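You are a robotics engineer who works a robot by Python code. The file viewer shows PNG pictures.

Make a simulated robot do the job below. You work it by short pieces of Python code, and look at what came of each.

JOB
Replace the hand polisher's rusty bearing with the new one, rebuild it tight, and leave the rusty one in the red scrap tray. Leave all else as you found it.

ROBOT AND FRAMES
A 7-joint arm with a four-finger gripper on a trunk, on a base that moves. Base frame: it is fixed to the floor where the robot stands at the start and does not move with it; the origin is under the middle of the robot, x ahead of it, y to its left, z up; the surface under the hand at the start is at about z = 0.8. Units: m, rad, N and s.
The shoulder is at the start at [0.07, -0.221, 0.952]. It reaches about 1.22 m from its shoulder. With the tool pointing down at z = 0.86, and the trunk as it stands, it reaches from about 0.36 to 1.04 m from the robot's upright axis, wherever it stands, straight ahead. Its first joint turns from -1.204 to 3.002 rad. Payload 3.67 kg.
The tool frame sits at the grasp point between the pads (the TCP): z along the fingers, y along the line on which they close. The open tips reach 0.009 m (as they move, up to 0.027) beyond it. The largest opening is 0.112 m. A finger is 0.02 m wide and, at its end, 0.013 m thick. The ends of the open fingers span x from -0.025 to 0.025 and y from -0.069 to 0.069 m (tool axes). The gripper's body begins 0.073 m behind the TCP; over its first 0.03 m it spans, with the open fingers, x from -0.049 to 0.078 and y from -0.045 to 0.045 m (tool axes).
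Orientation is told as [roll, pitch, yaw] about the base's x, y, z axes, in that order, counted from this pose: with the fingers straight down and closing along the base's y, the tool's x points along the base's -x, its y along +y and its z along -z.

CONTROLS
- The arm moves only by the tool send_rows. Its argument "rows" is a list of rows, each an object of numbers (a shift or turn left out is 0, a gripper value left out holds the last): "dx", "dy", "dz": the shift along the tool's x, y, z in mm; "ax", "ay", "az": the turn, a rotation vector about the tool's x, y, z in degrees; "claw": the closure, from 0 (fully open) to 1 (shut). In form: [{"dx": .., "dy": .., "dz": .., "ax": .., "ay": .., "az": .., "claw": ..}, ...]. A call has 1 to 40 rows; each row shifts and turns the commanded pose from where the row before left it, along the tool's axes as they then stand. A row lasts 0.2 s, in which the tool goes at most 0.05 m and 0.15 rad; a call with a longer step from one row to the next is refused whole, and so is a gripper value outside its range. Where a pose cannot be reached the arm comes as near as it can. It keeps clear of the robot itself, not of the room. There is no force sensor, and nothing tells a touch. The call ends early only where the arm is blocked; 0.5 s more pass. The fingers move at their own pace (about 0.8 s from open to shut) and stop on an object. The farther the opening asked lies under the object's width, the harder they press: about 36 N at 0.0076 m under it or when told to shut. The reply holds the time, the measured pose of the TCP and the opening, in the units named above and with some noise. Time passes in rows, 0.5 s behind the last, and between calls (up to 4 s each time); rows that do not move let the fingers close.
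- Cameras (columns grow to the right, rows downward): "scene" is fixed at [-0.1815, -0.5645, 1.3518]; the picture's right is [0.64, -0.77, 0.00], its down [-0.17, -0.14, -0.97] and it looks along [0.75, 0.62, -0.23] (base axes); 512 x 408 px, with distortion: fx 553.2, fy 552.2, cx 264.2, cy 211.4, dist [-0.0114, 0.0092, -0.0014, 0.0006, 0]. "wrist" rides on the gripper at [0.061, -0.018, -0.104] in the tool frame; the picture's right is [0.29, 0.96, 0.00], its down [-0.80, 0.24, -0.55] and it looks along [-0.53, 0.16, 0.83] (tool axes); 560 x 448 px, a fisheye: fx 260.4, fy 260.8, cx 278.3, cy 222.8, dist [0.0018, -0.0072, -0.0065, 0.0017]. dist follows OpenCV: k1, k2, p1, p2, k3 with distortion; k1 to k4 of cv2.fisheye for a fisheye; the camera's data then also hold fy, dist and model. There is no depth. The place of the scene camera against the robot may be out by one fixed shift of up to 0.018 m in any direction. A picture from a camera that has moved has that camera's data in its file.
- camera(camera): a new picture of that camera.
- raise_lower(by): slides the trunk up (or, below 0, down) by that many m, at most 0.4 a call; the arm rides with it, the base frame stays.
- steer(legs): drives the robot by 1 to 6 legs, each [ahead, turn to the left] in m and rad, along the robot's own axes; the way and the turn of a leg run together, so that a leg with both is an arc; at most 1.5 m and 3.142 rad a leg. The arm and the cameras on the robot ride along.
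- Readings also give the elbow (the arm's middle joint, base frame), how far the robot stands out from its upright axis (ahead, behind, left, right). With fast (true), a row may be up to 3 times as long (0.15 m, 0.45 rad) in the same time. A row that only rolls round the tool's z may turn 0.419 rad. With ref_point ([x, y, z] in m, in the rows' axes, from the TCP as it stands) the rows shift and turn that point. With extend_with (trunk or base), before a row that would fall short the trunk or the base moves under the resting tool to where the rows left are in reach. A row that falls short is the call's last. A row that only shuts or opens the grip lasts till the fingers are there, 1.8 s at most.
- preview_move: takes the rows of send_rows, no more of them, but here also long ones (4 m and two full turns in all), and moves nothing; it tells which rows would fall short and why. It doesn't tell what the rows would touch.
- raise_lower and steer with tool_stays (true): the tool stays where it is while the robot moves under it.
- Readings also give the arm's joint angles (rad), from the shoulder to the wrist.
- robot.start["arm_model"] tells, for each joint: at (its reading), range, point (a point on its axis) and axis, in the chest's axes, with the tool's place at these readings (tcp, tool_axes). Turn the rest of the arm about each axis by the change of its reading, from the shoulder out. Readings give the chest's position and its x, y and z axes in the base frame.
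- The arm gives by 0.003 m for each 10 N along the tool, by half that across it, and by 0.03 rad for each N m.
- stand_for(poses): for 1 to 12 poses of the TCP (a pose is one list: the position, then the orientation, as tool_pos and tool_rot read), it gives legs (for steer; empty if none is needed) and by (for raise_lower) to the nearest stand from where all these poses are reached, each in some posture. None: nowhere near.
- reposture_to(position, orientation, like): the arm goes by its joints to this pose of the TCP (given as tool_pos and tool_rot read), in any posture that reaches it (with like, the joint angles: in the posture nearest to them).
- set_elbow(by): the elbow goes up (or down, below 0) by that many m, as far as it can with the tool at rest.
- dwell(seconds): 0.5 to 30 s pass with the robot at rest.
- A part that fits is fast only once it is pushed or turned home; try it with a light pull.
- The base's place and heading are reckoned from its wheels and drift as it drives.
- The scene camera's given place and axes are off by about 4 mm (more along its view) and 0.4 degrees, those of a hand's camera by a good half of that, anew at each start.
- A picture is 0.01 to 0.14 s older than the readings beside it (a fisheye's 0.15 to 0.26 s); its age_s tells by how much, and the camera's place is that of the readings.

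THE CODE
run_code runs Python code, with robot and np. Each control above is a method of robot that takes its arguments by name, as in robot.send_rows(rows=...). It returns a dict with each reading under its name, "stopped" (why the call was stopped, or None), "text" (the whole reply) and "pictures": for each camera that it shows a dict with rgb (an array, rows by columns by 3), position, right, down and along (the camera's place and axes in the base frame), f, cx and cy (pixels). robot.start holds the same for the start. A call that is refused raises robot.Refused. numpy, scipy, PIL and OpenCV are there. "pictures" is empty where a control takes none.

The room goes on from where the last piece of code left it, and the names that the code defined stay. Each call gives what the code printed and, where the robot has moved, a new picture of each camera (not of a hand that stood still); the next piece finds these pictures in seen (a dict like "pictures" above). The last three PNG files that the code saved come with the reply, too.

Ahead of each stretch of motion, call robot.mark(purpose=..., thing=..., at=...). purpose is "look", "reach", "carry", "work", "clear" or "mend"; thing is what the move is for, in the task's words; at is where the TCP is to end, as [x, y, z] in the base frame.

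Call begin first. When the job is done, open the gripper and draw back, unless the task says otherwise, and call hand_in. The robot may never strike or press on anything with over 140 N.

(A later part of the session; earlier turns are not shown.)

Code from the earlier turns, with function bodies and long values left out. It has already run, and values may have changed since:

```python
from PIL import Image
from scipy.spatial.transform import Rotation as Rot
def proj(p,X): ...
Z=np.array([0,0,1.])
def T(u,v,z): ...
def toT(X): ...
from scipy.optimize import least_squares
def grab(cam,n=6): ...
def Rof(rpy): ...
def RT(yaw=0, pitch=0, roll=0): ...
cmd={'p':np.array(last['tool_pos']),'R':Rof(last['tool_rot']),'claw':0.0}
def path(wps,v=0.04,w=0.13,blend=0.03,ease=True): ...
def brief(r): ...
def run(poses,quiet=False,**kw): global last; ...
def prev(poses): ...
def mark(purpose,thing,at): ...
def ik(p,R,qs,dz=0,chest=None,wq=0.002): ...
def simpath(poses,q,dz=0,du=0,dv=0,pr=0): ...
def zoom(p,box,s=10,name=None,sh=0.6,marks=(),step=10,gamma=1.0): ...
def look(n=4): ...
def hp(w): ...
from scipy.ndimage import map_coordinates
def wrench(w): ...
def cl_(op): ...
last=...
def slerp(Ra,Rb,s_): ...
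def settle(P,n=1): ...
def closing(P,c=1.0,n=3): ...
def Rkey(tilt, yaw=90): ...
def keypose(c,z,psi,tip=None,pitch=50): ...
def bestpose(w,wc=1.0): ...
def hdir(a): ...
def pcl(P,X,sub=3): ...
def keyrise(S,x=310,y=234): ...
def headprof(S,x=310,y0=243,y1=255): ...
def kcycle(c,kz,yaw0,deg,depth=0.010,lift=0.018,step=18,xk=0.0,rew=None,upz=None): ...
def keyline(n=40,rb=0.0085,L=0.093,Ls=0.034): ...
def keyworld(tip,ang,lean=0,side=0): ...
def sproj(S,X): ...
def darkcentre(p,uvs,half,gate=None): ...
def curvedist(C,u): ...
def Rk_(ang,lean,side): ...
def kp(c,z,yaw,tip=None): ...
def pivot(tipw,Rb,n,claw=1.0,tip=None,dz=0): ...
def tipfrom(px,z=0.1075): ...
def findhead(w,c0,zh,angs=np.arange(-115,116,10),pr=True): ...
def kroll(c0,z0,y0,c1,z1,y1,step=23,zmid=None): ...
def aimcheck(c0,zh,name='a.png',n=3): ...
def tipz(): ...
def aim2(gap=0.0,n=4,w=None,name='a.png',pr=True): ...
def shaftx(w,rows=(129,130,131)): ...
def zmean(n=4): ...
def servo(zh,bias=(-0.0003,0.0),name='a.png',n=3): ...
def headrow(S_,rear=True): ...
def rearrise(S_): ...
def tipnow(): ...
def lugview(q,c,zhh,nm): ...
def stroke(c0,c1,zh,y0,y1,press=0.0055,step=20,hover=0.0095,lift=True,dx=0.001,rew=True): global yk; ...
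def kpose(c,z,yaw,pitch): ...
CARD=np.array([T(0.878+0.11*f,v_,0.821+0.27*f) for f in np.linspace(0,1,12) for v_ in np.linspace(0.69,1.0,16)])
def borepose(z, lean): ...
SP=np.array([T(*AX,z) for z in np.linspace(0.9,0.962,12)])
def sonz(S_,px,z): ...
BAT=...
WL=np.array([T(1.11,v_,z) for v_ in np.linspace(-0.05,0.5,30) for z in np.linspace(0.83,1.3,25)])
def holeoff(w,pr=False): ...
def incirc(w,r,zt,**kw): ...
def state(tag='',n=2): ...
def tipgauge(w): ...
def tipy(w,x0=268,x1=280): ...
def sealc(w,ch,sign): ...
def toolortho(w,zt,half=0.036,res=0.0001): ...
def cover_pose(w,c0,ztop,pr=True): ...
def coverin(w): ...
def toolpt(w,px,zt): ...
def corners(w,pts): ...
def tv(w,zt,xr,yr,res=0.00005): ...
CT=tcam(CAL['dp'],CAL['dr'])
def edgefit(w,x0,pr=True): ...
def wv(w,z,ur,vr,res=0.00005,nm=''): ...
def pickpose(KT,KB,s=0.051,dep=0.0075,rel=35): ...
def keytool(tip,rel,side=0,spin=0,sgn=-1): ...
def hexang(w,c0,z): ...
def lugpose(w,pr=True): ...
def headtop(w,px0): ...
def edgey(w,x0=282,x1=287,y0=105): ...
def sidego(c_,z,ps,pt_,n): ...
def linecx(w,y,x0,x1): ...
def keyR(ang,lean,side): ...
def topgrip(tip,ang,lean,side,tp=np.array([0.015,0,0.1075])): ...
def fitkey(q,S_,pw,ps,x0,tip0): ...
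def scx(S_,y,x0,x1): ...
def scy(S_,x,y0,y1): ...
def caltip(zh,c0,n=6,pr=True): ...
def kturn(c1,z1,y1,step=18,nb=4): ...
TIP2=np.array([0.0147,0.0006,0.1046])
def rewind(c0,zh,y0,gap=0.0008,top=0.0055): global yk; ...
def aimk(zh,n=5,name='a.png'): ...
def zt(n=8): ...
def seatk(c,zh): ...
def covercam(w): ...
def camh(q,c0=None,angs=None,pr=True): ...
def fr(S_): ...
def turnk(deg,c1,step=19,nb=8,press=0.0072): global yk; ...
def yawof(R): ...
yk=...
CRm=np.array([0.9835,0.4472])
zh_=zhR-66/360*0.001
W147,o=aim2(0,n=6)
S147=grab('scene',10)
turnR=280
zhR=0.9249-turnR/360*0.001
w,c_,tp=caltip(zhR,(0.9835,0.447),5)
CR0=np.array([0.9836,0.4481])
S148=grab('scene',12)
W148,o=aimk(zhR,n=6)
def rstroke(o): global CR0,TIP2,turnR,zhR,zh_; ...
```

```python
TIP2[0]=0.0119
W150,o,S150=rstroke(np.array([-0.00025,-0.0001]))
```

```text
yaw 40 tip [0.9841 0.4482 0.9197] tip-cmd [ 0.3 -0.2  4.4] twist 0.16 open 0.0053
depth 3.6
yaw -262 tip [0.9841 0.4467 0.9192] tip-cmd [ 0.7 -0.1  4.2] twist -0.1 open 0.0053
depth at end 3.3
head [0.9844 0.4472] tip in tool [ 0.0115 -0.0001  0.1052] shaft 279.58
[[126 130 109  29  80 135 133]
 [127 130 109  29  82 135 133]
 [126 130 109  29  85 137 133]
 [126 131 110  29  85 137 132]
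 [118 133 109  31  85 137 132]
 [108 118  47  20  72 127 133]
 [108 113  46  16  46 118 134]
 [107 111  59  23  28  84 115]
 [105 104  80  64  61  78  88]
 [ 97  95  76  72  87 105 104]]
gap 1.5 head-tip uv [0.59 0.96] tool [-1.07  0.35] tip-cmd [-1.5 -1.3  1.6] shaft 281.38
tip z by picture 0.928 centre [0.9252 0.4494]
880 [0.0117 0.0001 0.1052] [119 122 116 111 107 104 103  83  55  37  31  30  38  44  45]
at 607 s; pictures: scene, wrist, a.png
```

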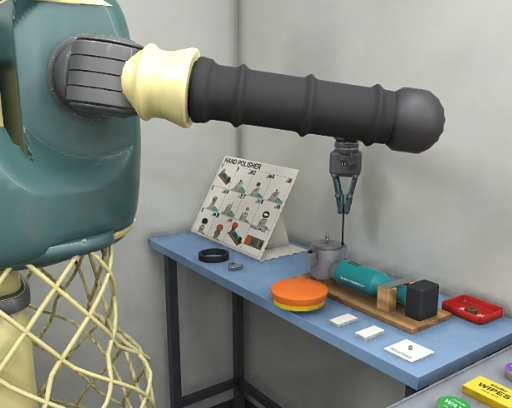

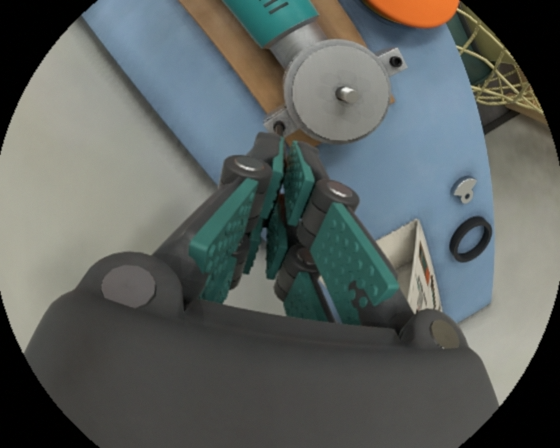

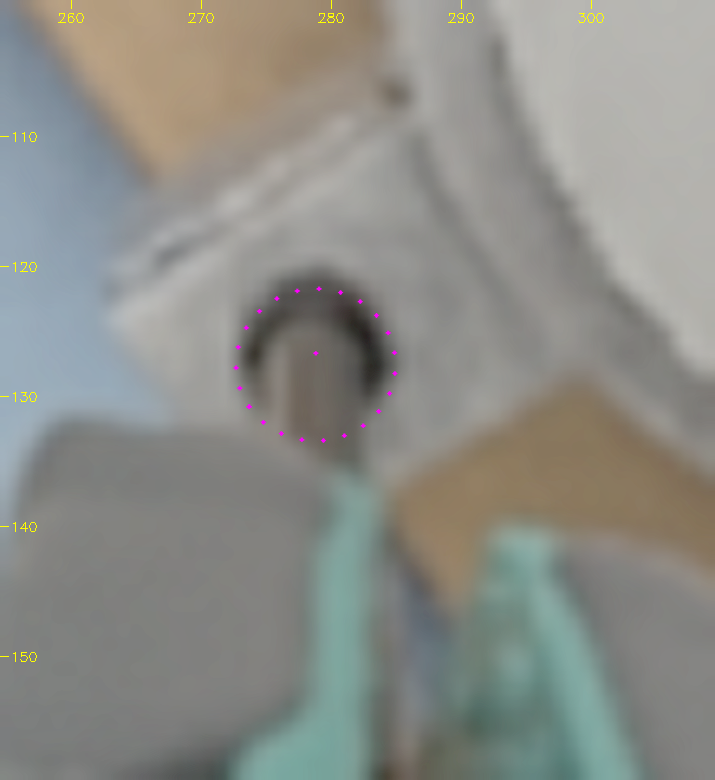

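```python
TIP2[:2]=[0.0109,-0.0002]
c=tipnow()[:2]+toT(cmd['R']@np.array([-0.00045,0.0003,0]))[:2];print(c)
d=seatk(c,zhR);zh_=zhR;cr=CRm+[-0.0001,-0.0004];bit=False
for deg,st in ((170,19),(66,14),(66,14)):
    z,a=turnk(deg,cr,step=st,nb=8 if deg>100 else 2,press=0.0075);turnR+=deg;zh_-=deg/360*0.001
    if a>0.8 or last['opening']>0.0062: bit=True;break
zhR=max(zh_,0.9213)
W151,c_,tp=caltip(zhR,(0.9835,0.447),5);zoom(W151,(255,100,310,160),13,'a.png',gamma=0.55,marks=[proj(CT,TIP2)]);print(turnR,bit,yk)
```

```text
[0.9847 0.4491]
yaw 40 tip [0.984  0.4467 0.9201] tip-cmd [-0.6 -2.3  5.6] twist 0.16 open 0.0053
depth 2.4
yaw -130 tip [0.9837 0.4458 0.9179] tip-cmd [ 0.3 -1.   3.5] twist 0.4 open 0.0053
yaw -196 tip [0.9824 0.447  0.9187] tip-cmd [-1.   0.2  4.4] twist 0.34 open 0.0053
yaw -262 tip [0.9838 0.4479 0.9175] tip-cmd [0.4 1.1 3.4] twist 1.73 open 0.0056
head [0.9832 0.4469] tip in tool [0.0118 0.0006 0.1044] shaft 279.74
1182 True -262
at 614 s; pictures: scene, wrist, a.png
```

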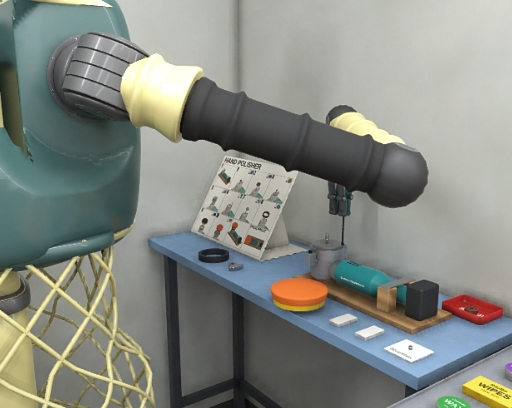

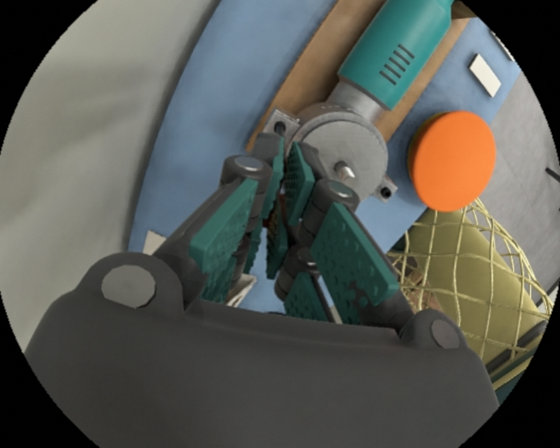

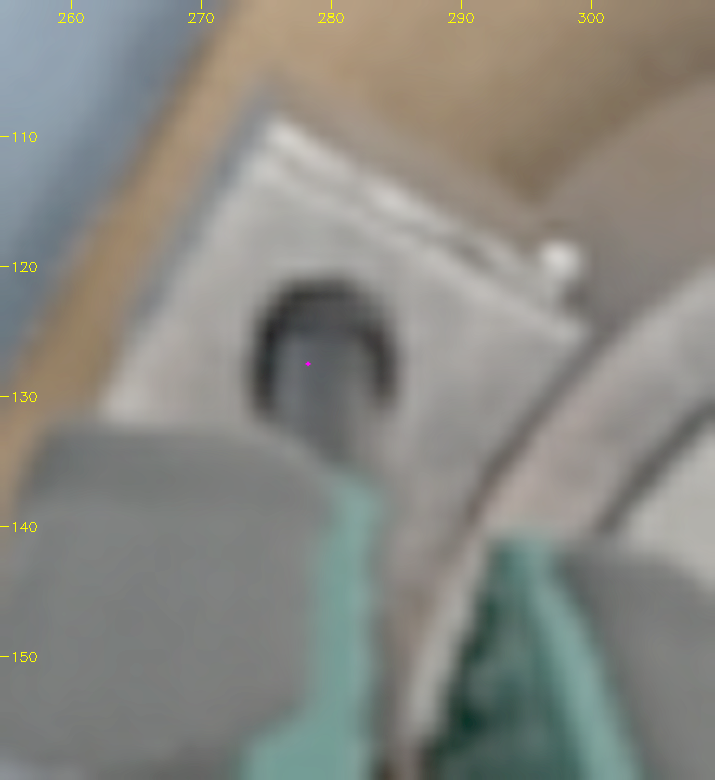

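```python
print([ (j['range']) for j in robot.start['arm_model']['joints']] if 'joints' in robot.start['arm_model'] else robot.start['arm_model'])
brief(last)
```

```text
{'at': [2.96008, 0.66602, 0.52168, 1.92841, -0.67317, -1.43518, 0.62797], 'range': [[-1.15192, 2.96706], [-0.40143, 2.56563], [-2.56563, 2.56563], [0.03491, 2.51327], [-2.86234, 2.86234], [-2.00713, 2.00713], [-3.00197, 3.00197]], 'point': [[0.0699, -0.1357, 0.0002], [0.0699, -0.221, 0.0002], [0.092, -0.3174, 0.1209], [0.1769, -0.5278, 0.4079], [0.3164, -0.4544, 0.4156], [0.578, -0.264, 0.3719], [0.5781, -0.264, 0.3169]], 'axis': [[0.0, -1.0, 0.0005], [0.9836, -0.0001, -0.1805], [0.1419, -0.6175, 0.7737], [-0.3934, 0.682, 0.6165], [0.8012, 0.5832, -0.1339], [0.5887, -0.8084, 0.0017], [0.0021, -0.0006, -1.0]], 'slides': [False, False, False, False, False, False, False], 'tcp': [0.5784, -0.2641, 0.1504], 'tool_axes': [[-1.0, -0.0016, -0.0021], [-0.0016, 1.0, -0.0006], [0.0021, -0.0006, -1.0]]}
t 614.1 stop None T [0.9811 0.4594 1.0226] ypr [99.6 -0.1 -0.3] err mm [-0.5  1.8  3.3] deg [-0.  -0.3  1.6] open 0.0056 q [1.143, 0.661, 1.92, 1.817, 1.26, 1.719, 2.478] trunk [-0.8, 0.04]
at 614 s; pictures: none, as the robot has not moved
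```

```python
qn=np.array(last['joint angles']);SRr=np.array([0.9838,0.4468])
TIPa=np.array([0.0247,-0.0005,0.0588]);F=np.diag([-1.,-1,1])
Pk=T(0.7736,0.1858,0.8593)
def seq(wps,q):
    sv=dict(cmd);cmd.update(p=wps[0][0],R=wps[0][1],claw=0.85)
    P=path([w_+(0.85,) for w_ in wps[1:]],v=0.045,w=0.14,blend=0.02);cl=(min(pcl(P,SP)),min(pcl(P,CARD)),min(pcl(P,BAT)),min(pcl(P,WL)));cmd.update(sv)
    Q,e=simpath(P,q,pr=5);print('rows',len(P),'worst',round(e,4),'clear',cl);return Q
for ykf in(-240,-180):
    psi_=ykf-90;print('---',ykf)
    p0,R0_=kp(SRr,0.918,ykf);q1,_=ik(p0,R0_,qn);print(np.round(q1,2))
    pg,Rg=keypose(SRr,0.918,psi_,TIPa,50);Rg=Rg@F;Rh=Rkey(40)@F
    Q=seq([(p0,R0_),(p0+[0,0,0.02],R0_),(pg-Rg[:,2]*0.05,Rg),(pg,Rg),(pg+[0,0,0.05],Rg),(T(0.82,0.27,0.99),slerp(Rg,Rh,0.6)),(Pk+[0,0,0.04],Rh),(Pk,Rh)],q1)
```

```text
--- -240
[1.16 0.67 1.89 1.82 1.28 1.7  2.13]
0 [1.18 0.68 1.9  1.83 1.29 1.72 2.13] 0.0 elb [0.72 0.05 1.2 ] wr [0.98 0.46 1.26]
5 [1.18 0.81 1.79 2.08 0.95 1.5  1.7 ] 0.0 elb [ 0.68 -0.    1.21] wr [0.88 0.44 1.23]
10 [1.14 0.99 1.68 2.23 0.61 1.1  1.25] 0.0 elb [ 0.61 -0.07  1.22] wr [0.8  0.37 1.18]
15 [1.15 1.04 1.62 2.2  0.53 0.82 0.98] 0.0 elb [ 0.6  -0.08  1.23] wr [0.81 0.34 1.16]
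20 [1.13 1.18 1.69 2.26 0.9  0.94 1.33] 0.0 elb [ 0.54 -0.12  1.26] wr [0.79 0.29 1.19]
25 [1.1  1.36 1.71 2.24 1.34 0.92 1.57] 0.0 elb [ 0.46 -0.15  1.29] wr [0.77 0.2  1.19]
30 [1.   1.44 1.67 2.08 1.8  0.85 1.68] 0.0 elb [ 0.42 -0.16  1.3 ] wr [0.78 0.1  1.12]
34 [0.9  1.42 1.62 1.93 2.06 0.79 1.65] 0.0 elb [ 0.42 -0.16  1.28] wr [0.77 0.04 1.03]
rows 35 worst 0.0 clear (5, 169, 49, 48)
--- -180
[1.22 0.71 1.82 1.84 1.32 1.65 1.09]
0 [1.23 0.71 1.83 1.85 1.33 1.67 1.09] 0.0 elb [0.72 0.04 1.22] wr [0.97 0.44 1.26]
5 [1.12 0.89 1.9  1.94 1.34 1.27 0.4 ] 0.0 elb [ 0.65 -0.04  1.21] wr [0.94 0.35 1.23]
10 [ 0.96  0.98  2.02  1.85  1.7   1.01 -0.55] 0.0 elb [ 0.59 -0.07  1.18] wr [0.96 0.25 1.18]
15 [ 0.9   0.93  2.1   1.77  1.9   1.07 -1.04] 0.0 elb [ 0.6  -0.05  1.16] wr [0.98 0.24 1.16]
20 [ 0.79  1.04  2.19  1.86  1.94  1.13 -1.78] 0.0 elb [ 0.54 -0.09  1.16] wr [0.93 0.2  1.16]
25 [ 0.67  1.17  2.26  1.95  1.95  1.15 -2.52] 0.0 elb [ 0.48 -0.12  1.19] wr [0.88 0.15 1.15]
30 [ 0.39  1.23  2.52  2.08  1.72  1.2  -2.95] 0.0423 elb [ 0.43 -0.14  1.19] wr [0.82 0.14 1.16]
35 [ 2.21  0.73 -0.12  2.    0.46 -0.57 -2.29] 0.0 elb [ 0.66 -0.    1.55] wr [0.79 0.07 1.09]
39 [ 2.07  0.88 -0.02  1.93  0.3  -0.49 -2.6 ] 0.0 elb [ 0.63 -0.05  1.48] wr [0.77 0.04 1.03]
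rows 40 worst 0.0638 clear (36, 198, 52, 47)
at 614 s; pictures: none, as the robot has not moved
```

```python
zhR=0.9213;TIP2[:2]=[0.0111,0.0001]
p_,R_=cmd['p'],cmd['R'];t=tipnow()
P=[kp(t[:2],zhR-0.0065,-259.5)+(1.0,),kp(t[:2],zhR-0.005,-257)+(1.0,),kp(t[:2],zhR-0.002,-257)+(1.0,),kp(t[:2],zhR+0.002,-257)+(1.0,)]
c=np.array([0.9838,0.4466])
K=kroll(t[:2],zhR+0.004,-257,c,zhR+0.004,-196.5,step=16)
K[-1]=(K[-1][0]-[0,0,0.0035],K[-1][1],1.0);K[-2]=(K[-2][0]-[0,0,0.0015],K[-2][1],1.0)
run(settle(P+K,1),fast=True,quiet=True);yk=-196.5
W152,o=aimk(zhR,n=8);print(W152['rgb'][113:130,277:281].mean((1,2)).round().astype(int))
zoom(W152,(268,112,294,142),24,'b.png',gamma=0.5,step=5,sh=0.5);
```

```text
gap 2.8 head-tip uv [-0.42  1.37] tool [-0.79 -1.2 ] tip-cmd [-0.6 -0.8  2.3] shaft 279.63
[102 134 155 153 149 150 148 108  57  31  27  32  40  46  49  49  50]
at 616 s; pictures: scene, wrist, a.png, b.png
```

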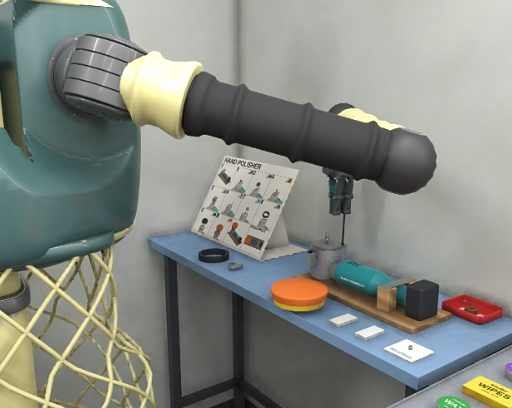

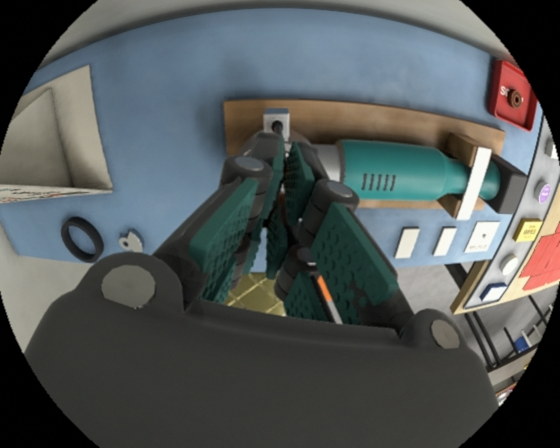

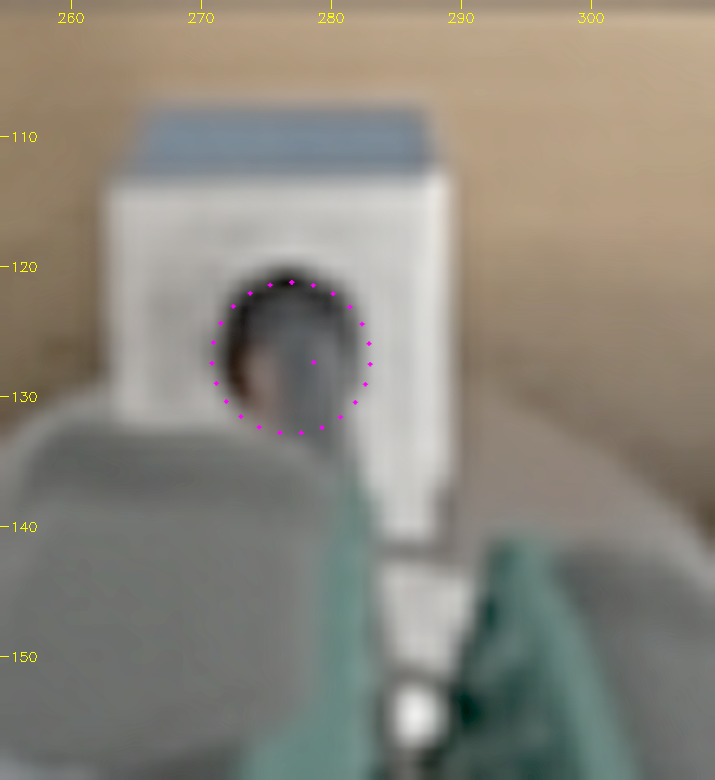

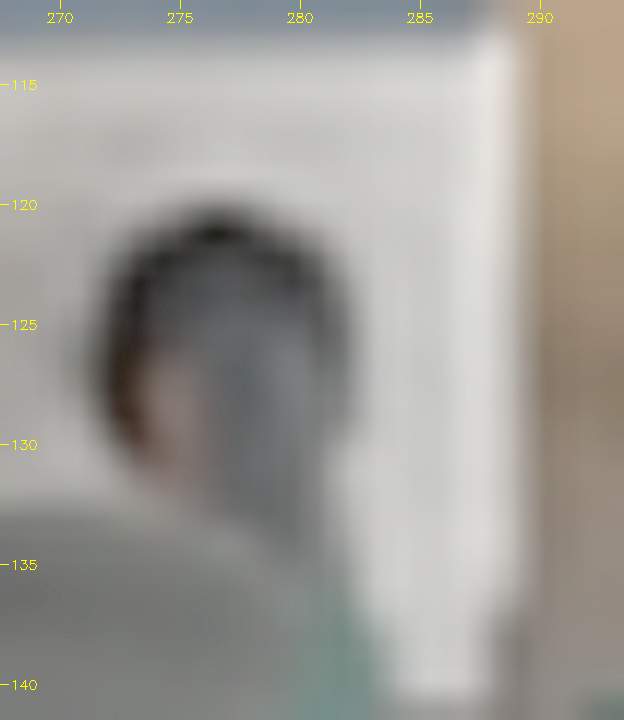

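```python
TIP2[:2]=[0.0109,-0.0007]
c=tipnow()[:2]+toT(cmd['R']@np.array([-0.0005,-0.00035,0]))[:2];print(c)
d=seatk(c,zhR);zh_=zhR;d2=zhR-toT(np.array(last['tool_pos'])+Rof(last['tool_rot'])@TIP2)[2];print(d2)
if (d+d2)/2>0.0018:
    for i,deg in enumerate((24,11,10,9)):
        z,a=turnk(deg,c,step=5 if i==0 else 4,nb=2,press=0.0075);turnR+=deg;a2=(yawof(Rof(last['tool_rot']))-yk+180)%360-180;print('   2nd',round(a2,2))
        if (a+a2)/2>2.5 or (a+a2)/2<0.8 or last['opening']>0.0068: break
W153,c_,tp=caltip(zhR,(0.9835,0.447),5);zoom(W153,(255,100,310,160),13,'a.png',gamma=0.55,marks=[proj(CT,TIP2)]);print(turnR,yk)
```

```text
[0.9835 0.4479]
yaw -196.5 tip [0.9831 0.4468 0.9175] tip-cmd [-0.3 -1.1  4.2] twist 0.18 open 0.0054
depth 3.8
0.004189694801385091
yaw -220.5 tip [0.9837 0.4488 0.9187] tip-cmd [0.2 0.9 4.9] twist 2.32 open 0.0053
   2nd 2.17
yaw -231.5 tip [0.9854 0.4494 0.9191] tip-cmd [1.9 1.5 5.3] twist 2.21 open 0.006
   2nd 2.23
yaw -241.5 tip [0.984  0.4495 0.9185] tip-cmd [0.6 1.6 4.7] twist 2.58 open 0.0063
   2nd 2.54
head [0.9828 0.4481] tip in tool [0.0115 0.0011 0.1057] shaft 280.33
1227 -241.5
at 621 s; pictures: scene, wrist, a.png
```

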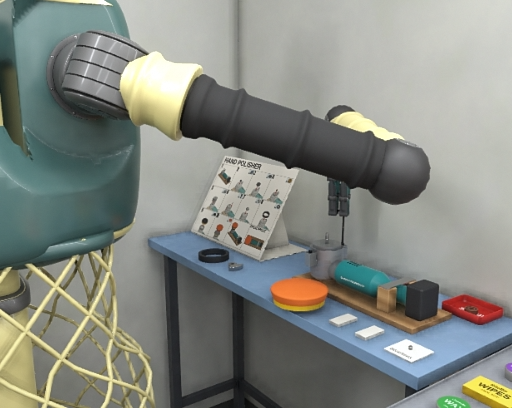

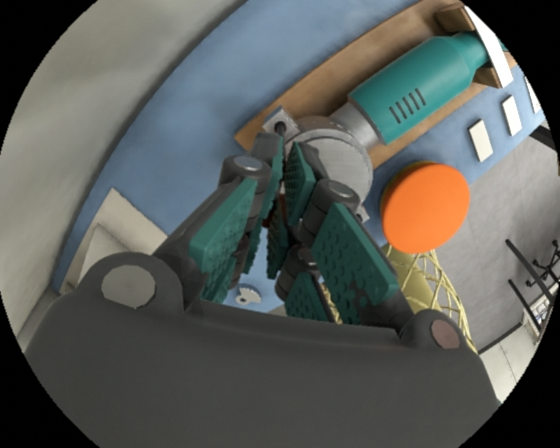

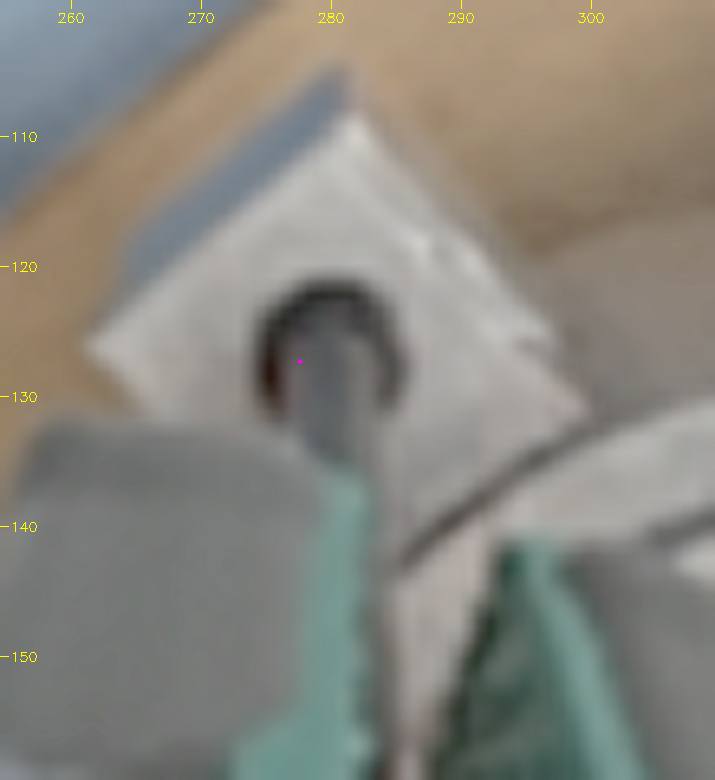

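```python
TIP2[:2]=[0.0112,0.0002];ykr=-234.0;psi=ykr-90+360
tw=T(0.9836,0.4474,0.9158)
Rr=RT(ykr);sdir=-Rr[:,0];Rr=Rot.from_rotvec(np.cross(Z,sdir)*np.radians(3.5)).as_matrix()@Rr
mark('clear','hex key: left standing in the rear socket',tw-Rr@TIP2)
P=[kp(c,0.9140,-238)+(1.0,)];sv=dict(cmd);cmd.update(p=P[0][0],R=P[0][1]);P+=pivot(tw,Rr,4);cmd.update(sv)
run(settle(P,1));yk=ykr;w=look(2);wrench(w);print(toT(w['tp']+w['tR']@TIP2));S154=grab('scene',8)
ktip=np.array([0.9838,0.4466,0.918]);KP=keyworld(ktip,ykr,3.0,0)
zoom(S154,(328,200,360,250),18,'s.png',gamma=0.7,step=5,marks=sproj(S154,KP)[::4]);
def sidegrip(tip,ang,lean,side,s=0.058,dep=0.0085):
    """hand pose that holds the long leg as it was held when picked from its blocks (camera on the bend's side)"""
    K=keyR(ang,lean,side);sh,n,up=K[:,0],K[:,1],K[:,2]
    zt_=-n*np.cos(np.radians(40))-up*np.sin(np.radians(40));xt=-n*np.sin(np.radians(40))+up*np.cos(np.radians(40))
    R=np.stack([xt,np.cross(zt_,xt),zt_],1);corner=T(*tip)+up*s-n*dep
    return corner-R@np.array([0.025,0,0.0255]),R
pg,Rg=sidegrip(ktip,ykr,3.0,0);print(toT(pg),np.round(Rg.T@(T(*ktip)-pg),4),np.degrees(Rot.from_matrix(Rg.T@RT(psi-180,-50)).magnitude()))
```

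```text
t 622.4 stop None T [0.9719 0.4596 1.0226] ypr [126.4  -3.3  -0.1] err mm [-1.5 -2.2  2.5] deg [0.2 0.1 0.4] open 0.0053 q [1.176, 0.665, 1.861, 1.848, 1.232, 1.716, 2.053] trunk [-0.8, 0.04]
tool-axes defl mm [ 1.88  0.39 -3.  ] [ 1.    2.5  -2.42] deg [ 0.21 -0.21 -0.51] [ 0.08 -0.18 -0.37]
[0.9844 0.4464 0.9188]
[0.9602 0.433  0.9732] [-0.0249  0.      0.0563] 2.999999999999998
at 622 s; pictures: scene, wrist, s.png
```

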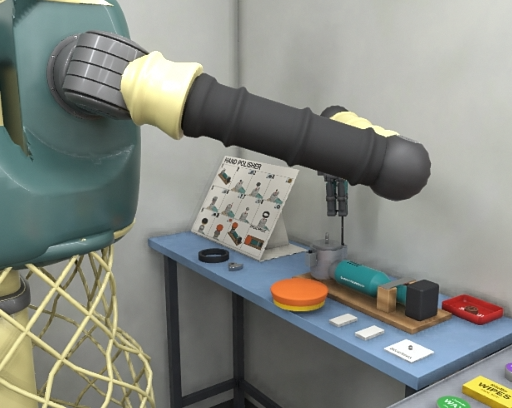

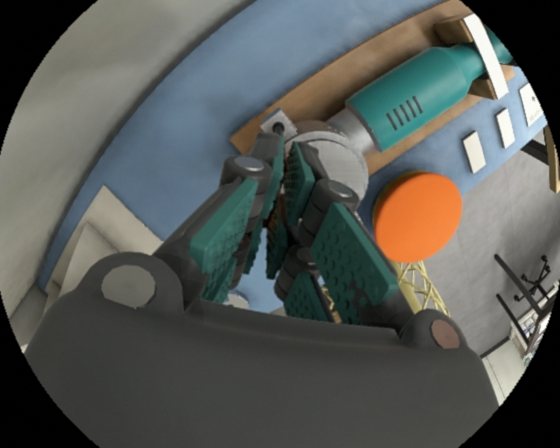

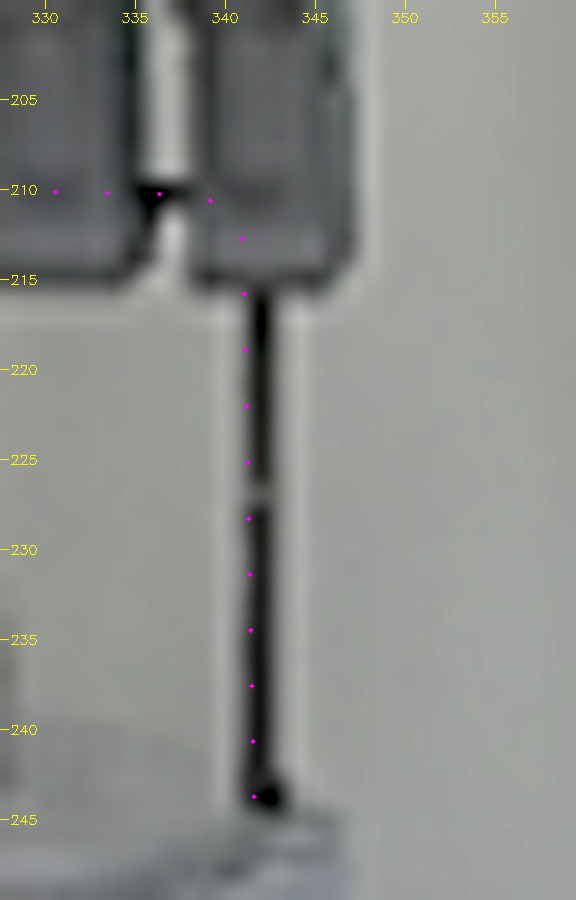

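```python
p0,Rs0=cmd['p'],cmd['R'];c1_=cl_(0.018)
KP=keyworld(ktip,ykr,3.0,0);pg,Rg=sidegrip(ktip,ykr,3.0,0)
P0=[(p0+[0,0,0.0005],Rs0,c1_)]*3
sv=dict(cmd);cmd.update(p=P0[-1][0],claw=c1_)
up=p0-Rs0[:,2]*0.030
mid=T(*(ktip[:2]-hdir(psi)*0.058),1.040)
P1=path([(up,Rs0,None,0.016),(mid,slerp(Rs0,Rg,0.55),cl_(0.02)),(pg-Rg[:,2]*0.040+[0,0,0.006],Rg),(pg-Rg[:,2]*0.025,Rg,None,0.012)],v=0.04,w=0.14,blend=0.012)
ck1,ck2=pcl(P1,KP),pcl(P1,SP);cmd.update(sv);print(ck1,ck2)
r=prev(P0+P1);Q,e=simpath(P1,np.array(last['joint angles']),pr=4)
if 'every row' in r['text'] and min(ck1)>=4 and min(ck2)>=6:
    run(P0,quiet=True);S155=grab('scene',4)
    mark('reach','hex key',pg)
    run(settle(P1,2));W156=look(4);S156=grab('scene',8);q=bestpose(W156,0.5)
    zoom(W156,(220,60,340,200),7,'a.png',marks=list(proj(q,KP)[::3]),gamma=0.7)
    Image.fromarray(np.hstack([zoom(s_,(322,200,356,250),16,gamma=0.7,step=5,marks=sproj(s_,KP)[::4]) for s_ in(S155,S156)])).save('s.png')
```

```text
[8, 9, 10, 9, 8, 9, 13, 18, 22, 24, 21, 18, 17, 17, 18, 16, 13] [41, 50, 59, 54, 51, 50, 49, 48, 44, 39, 33, 26, 20, 14, 9, 6, 6]
every row is in reach
0 [1.18 0.66 1.86 1.85 1.24 1.72 2.06] 0.0 elb [0.73 0.06 1.2 ] wr [0.97 0.47 1.25]
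4 [1.21 0.75 1.82 2.01 1.09 1.64 1.82] 0.0 elb [0.71 0.02 1.22] wr [0.91 0.45 1.26]
8 [1.18 0.92 1.74 2.19 0.83 1.36 1.43] 0.0 elb [ 0.64 -0.04  1.23] wr [0.83 0.4  1.23]
12 [1.13 1.05 1.66 2.24 0.59 0.96 1.04] 0.0 elb [ 0.59 -0.08  1.23] wr [0.8  0.35 1.17]
16 [1.11 1.06 1.61 2.18 0.5  0.73 0.85] 0.0 elb [ 0.58 -0.09  1.23] wr [0.8  0.33 1.13]
t 627.3 stop None T [0.9428 0.4203 0.991 ] ypr [-140.5  -49.9    4.2] err mm [-1.4 -2.1  1.8] deg [0.2 0.2 0.3] open 0.0198 q [1.096, 1.066, 1.623, 2.187, 0.517, 0.73, 0.838] trunk [-0.8, 0.04]
at 627 s; pictures: scene, wrist, a.png, s.png
```

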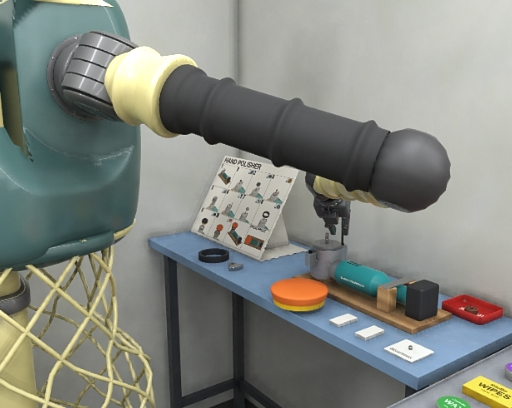

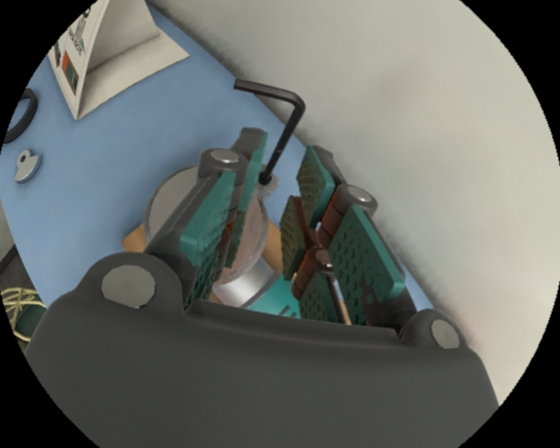

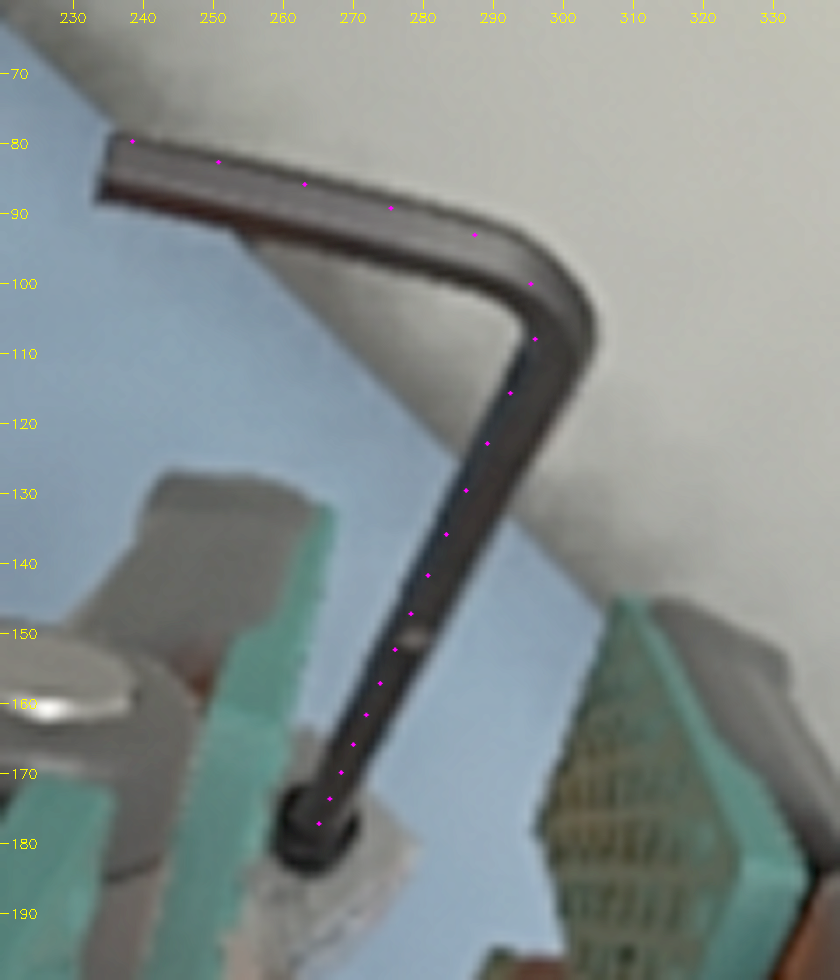

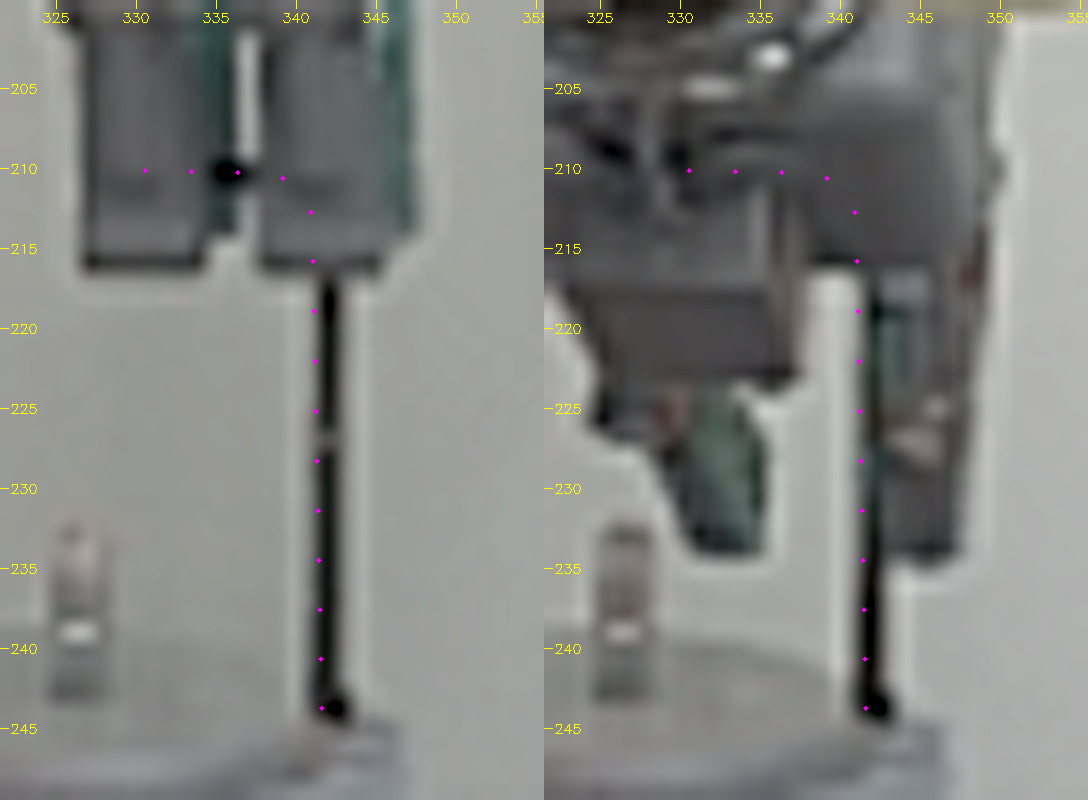

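```python
g=W156['rgb'].astype(float).mean(2)
def edgemid(g,y,x0,x1,vert=False):
    v=g[x0:x1,y] if vert else g[y,x0:x1];s_=np.linspace(0,len(v)-1,len(v)*10);vv=map_coordinates(v,[s_],order=3);d=np.gradient(vv);m=len(s_)//2
    a=s_[np.argmin(d[:m])];b=s_[m+np.argmax(d[m:])];return (y,x0+(a+b)/2) if vert else (x0+(a+b)/2,y)
pw=[edgemid(g,y,x-9,x+10) for y,x in ((113,298),(120,294),(135,287),(143,283),(158,275),(165,271))]+[edgemid(g,x,y-9,y+10,True) for x,y in ((245,86),(262,90),(275,93))]
print(np.round(pw,1))
def dist(pts,poly):
    a=poly[:-1];b=poly[1:];out=[]
    for p in pts:
        t=np.clip(((p-a)*(b-a)).sum(1)/((b-a)**2).sum(1),0,1);D=p-(a+t[:,None]*(b-a));i=np.argmin((D**2).sum(1));out.append(np.cross((b-a)[i]/np.linalg.norm((b-a)[i]),D[i]))
    return np.array(out)
def f(x):
    tp=ktip+x[3:]/1000;K=keyworld(tp,*x[:3]);u=proj(q,K);sx=sproj(S156,K[[0,25]])[:,0]
    return np.r_[dist(np.array(pw),u),(u[-1]-[235.0,83.5])*0.5,(proj(q,T(*tp)+[0,0,0.0033])-[265.0,176.5])*0.7,x[3:]*0.4,(sx[1]-sx[0]-0.2)*2,(x[0]-ykr)/6]
s=least_squares(f,[ykr,1,0,0,0,0]);print(s.x.round(2),s.fun.round(2),len(KP))
kpar=s.x[:3];kt=ktip+s.x[3:]/1000;KP=keyworld(kt,*kpar)
zoom(W156,(220,60,340,200),7,'a.png',marks=list(proj(q,KP)[::3]),gamma=0.7)
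pg,Rg=sidegrip(kt,*kpar,s=0.057,dep=0.0085);e=q['tp']-cmd['p'];print(toT(pg),toT(e)*1000,np.degrees(Rot.from_matrix(Rg.T@cmd['R']).as_rotvec()),cmd['R'].T@(pg-q['tp']))
```

```text
[[297.4 113. ]
 [293.4 120. ]
 [286.  135. ]
 [281.5 143. ]
 [273.9 158. ]
 [270.9 165. ]
 [245.   85.5]
 [262.   89.2]
 [275.   92.5]]
[-230.29    1.39    0.35   -0.24    0.22   -2.01] [-0.03 -0.3   0.02 -0.29 -0.2   0.29 -0.12  0.   -0.01 -0.74 -0.28 -0.02 -0.07 -0.1   0.09 -0.8  -0.01  0.62] 60
[0.9621 0.4307 0.9704] [-1.2578 -1.7667  1.5299] [-3.8689  0.207   1.1647] [-0.0019  0.0021  0.0296]
at 627 s; pictures: a.png
```

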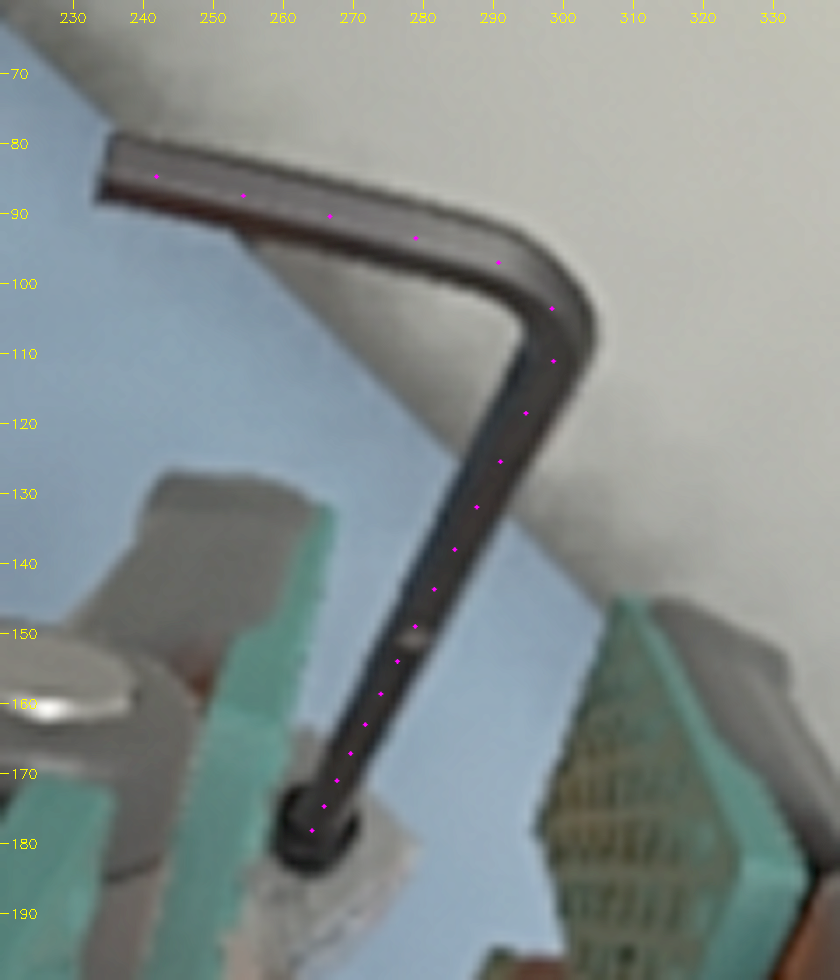

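```python
pc=pg-e*0.8
P=path([(pc-Rg[:,2]*0.012,Rg,cl_(0.018),0.012),(pc,Rg,None,0.008)],w=0.1,blend=0.004);print(pcl(P,KP),pcl(P,SP))
mark('reach','hex key',pg)
run(closing(settle(P,1),n=3));W157=look(4);wrench(W157);S157=grab('scene',6)
Kt=(KP-pg)@Rg
zoom(W157,(220,60,340,220),6,'a.png',marks=list(proj(CT,Kt)[::3]),gamma=0.7);
zoom(S157,(322,200,356,250),16,'s.png',gamma=0.7,step=5);
```

```text
[10, 8, 8, 9] [7, 8, 5, 1]
t 629.3 stop None T [0.9615 0.4316 0.9705] ypr [-138.7  -49.8    1.9] err mm [-1.6 -0.6  1.3] deg [ 0.3 -0.1  0.1] open 0.0059 q [1.122, 1.031, 1.583, 2.107, 0.599, 0.634, 0.75] trunk [-0.8, 0.04]
tool-axes defl mm [ 0.41  0.4  -2.2 ] [-0.02 -0.56 -2.12] deg [0.34 0.17 0.01] [0.19 0.21 0.06]
at 629 s; pictures: scene, wrist, a.png, s.png
```

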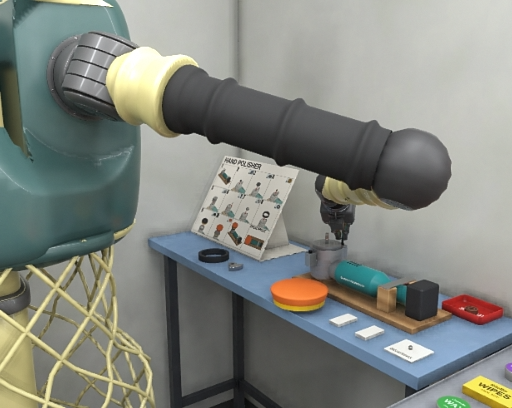

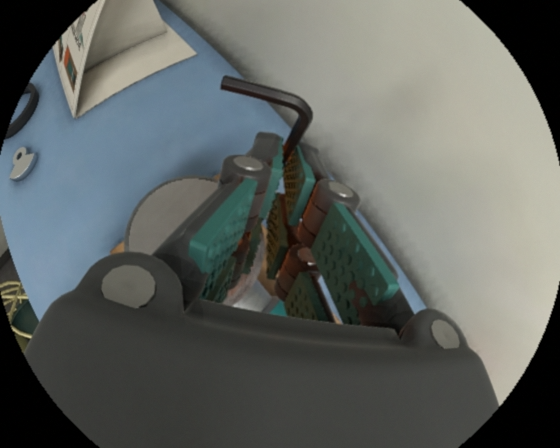

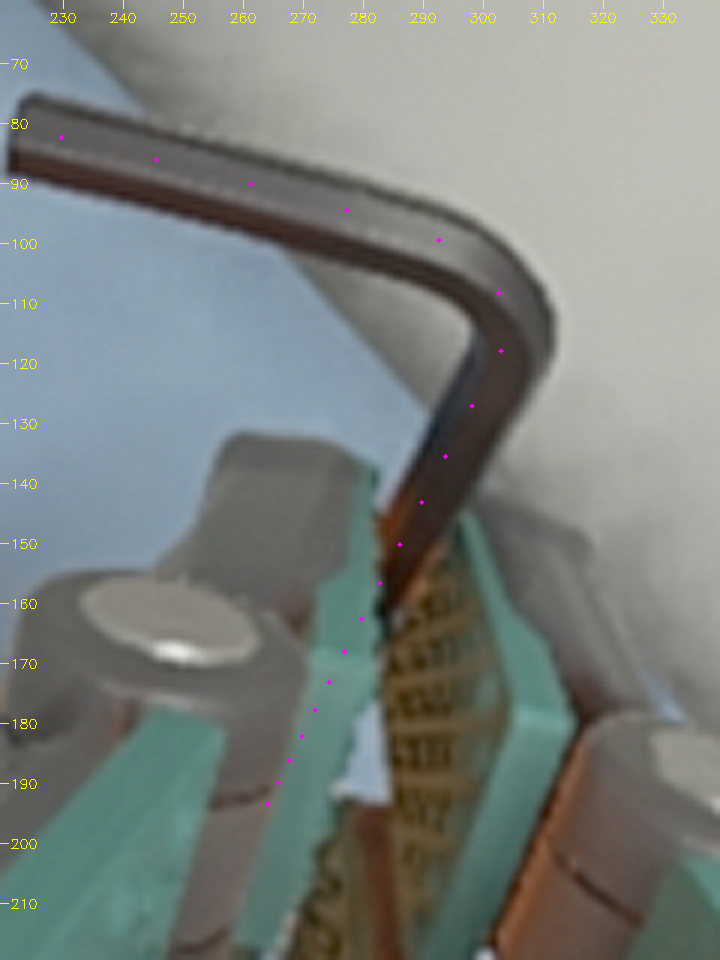

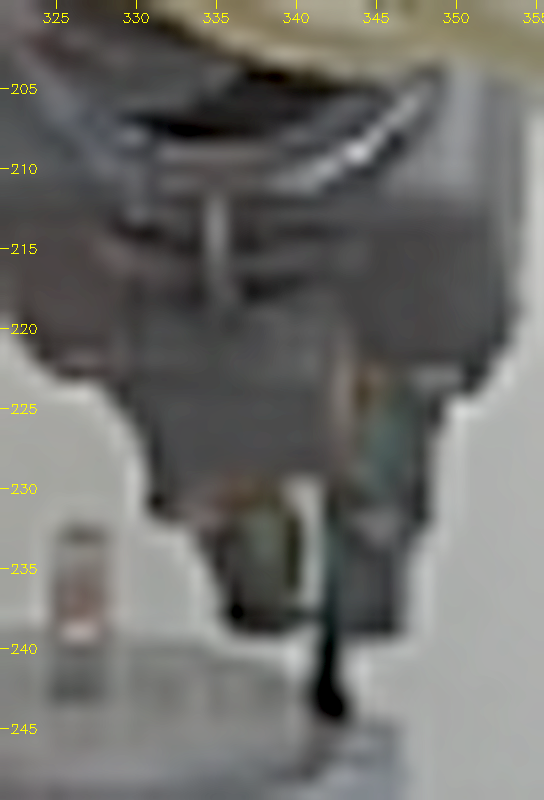

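```python
TIPs=Rg.T@(T(*kt)-pg);Rh=Rkey(40)@np.diag([-1.,-1,1]);tipH=T(0.7736,0.2455,0.831);ph=tipH-Rh@TIPs;print(TIPs,toT(ph),toT(ph+Rh@np.array([0.025,0,0.0255])),toT(ph+Rh@Kt[-1]))
upk=keyR(*kpar)[:,2];p0=cmd['p']
P=path([(p0+upk*0.008,Rg,1.0,0.005),(p0+upk*0.04,Rg,1.0,0.02),(T(0.85,0.30,0.995),slerp(Rg,Rh,0.55)),(ph+[0,0,0.055],Rh),(ph+[0,0,0.018],Rh,1.0,0.02)],v=0.045,w=0.14,blend=0.02)
print([toT(p+R@TIPs).round(3).tolist() for p,R,_ in P][::2]);print(min(pcl(P,BAT)),pcl(P,SP)[:8]);r=prev(P);Q,e_=simpath(P,np.array(last['joint angles']),pr=5)
if 'every row' in r['text']:
    mark('carry','hex key, back to its blocks',ph)
    run(settle(P,2));W158=look(4);wrench(W158);q=bestpose(W158,0.5);S158=grab('scene',6)
    Kw=q['tp']+Kt@q['tR'].T;Kh=ph+Kt@Rh.T
    zoom(W158,(170,30,380,230),5,'a.png',marks=list(proj(CT,Kt)[::3])+list(proj(q,Kh)[::6]),gamma=0.8)
    zoom(S158,(320,285,400,345),12,'s.png',gamma=0.8,marks=sproj(S158,Kh)[::6]);
```

```text
[-0.0241  0.      0.0556] [0.7736 0.1913 0.8581] [0.7736 0.1885 0.8225] [0.8076 0.1525 0.831 ]
[[0.985, 0.448, 0.917], [0.984, 0.449, 0.939], [0.967, 0.435, 0.952], [0.938, 0.411, 0.948], [0.91, 0.389, 0.946], [0.883, 0.368, 0.945], [0.857, 0.347, 0.946], [0.835, 0.327, 0.94], [0.816, 0.306, 0.926], [0.799, 0.285, 0.912], [0.784, 0.264, 0.897], [0.774, 0.246, 0.878], [0.774, 0.245, 0.849]]
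43 [10, 11, 14, 23, 22, 22, 30, 42]
every row is in reach
0 [1.12 1.03 1.58 2.11 0.6  0.64 0.75] 0.0 elb [ 0.6  -0.08  1.22] wr [0.83 0.33 1.11]
5 [1.16 1.09 1.62 2.18 0.78 0.76 0.92] 0.0 elb [ 0.58 -0.1   1.25] wr [0.82 0.31 1.17]
10 [1.15 1.22 1.67 2.22 1.12 0.88 1.28] 0.0 elb [ 0.52 -0.13  1.27] wr [0.8  0.26 1.19]
15 [1.11 1.34 1.68 2.17 1.5  0.89 1.54] 0.0 elb [ 0.46 -0.15  1.29] wr [0.8  0.18 1.17]
20 [1.01 1.44 1.64 2.05 1.91 0.85 1.69] 0.0 elb [ 0.42 -0.16  1.3 ] wr [0.78 0.08 1.11]
24 [0.94 1.43 1.6  1.96 2.06 0.8  1.68] 0.0 elb [ 0.42 -0.16  1.29] wr [0.77 0.05 1.05]
t 634.8 stop None T [0.7736 0.1902 0.8787] ypr [90.4 39.9 -0.1] err mm [-0.  -1.1  2.6] deg [-0.1 -0.1  0.3] open 0.0059 q [0.977, 1.431, 1.571, 1.958, 2.059, 0.808, 1.67] trunk [-0.8, 0.04]
tool-axes defl mm [-1.15 -1.38 -1.9 ] [-0.83  0.   -2.69] deg [-0.05  0.05 -0.45] [-0.14  0.12 -0.3 ]
at 635 s; pictures: scene, wrist, a.png, s.png
```

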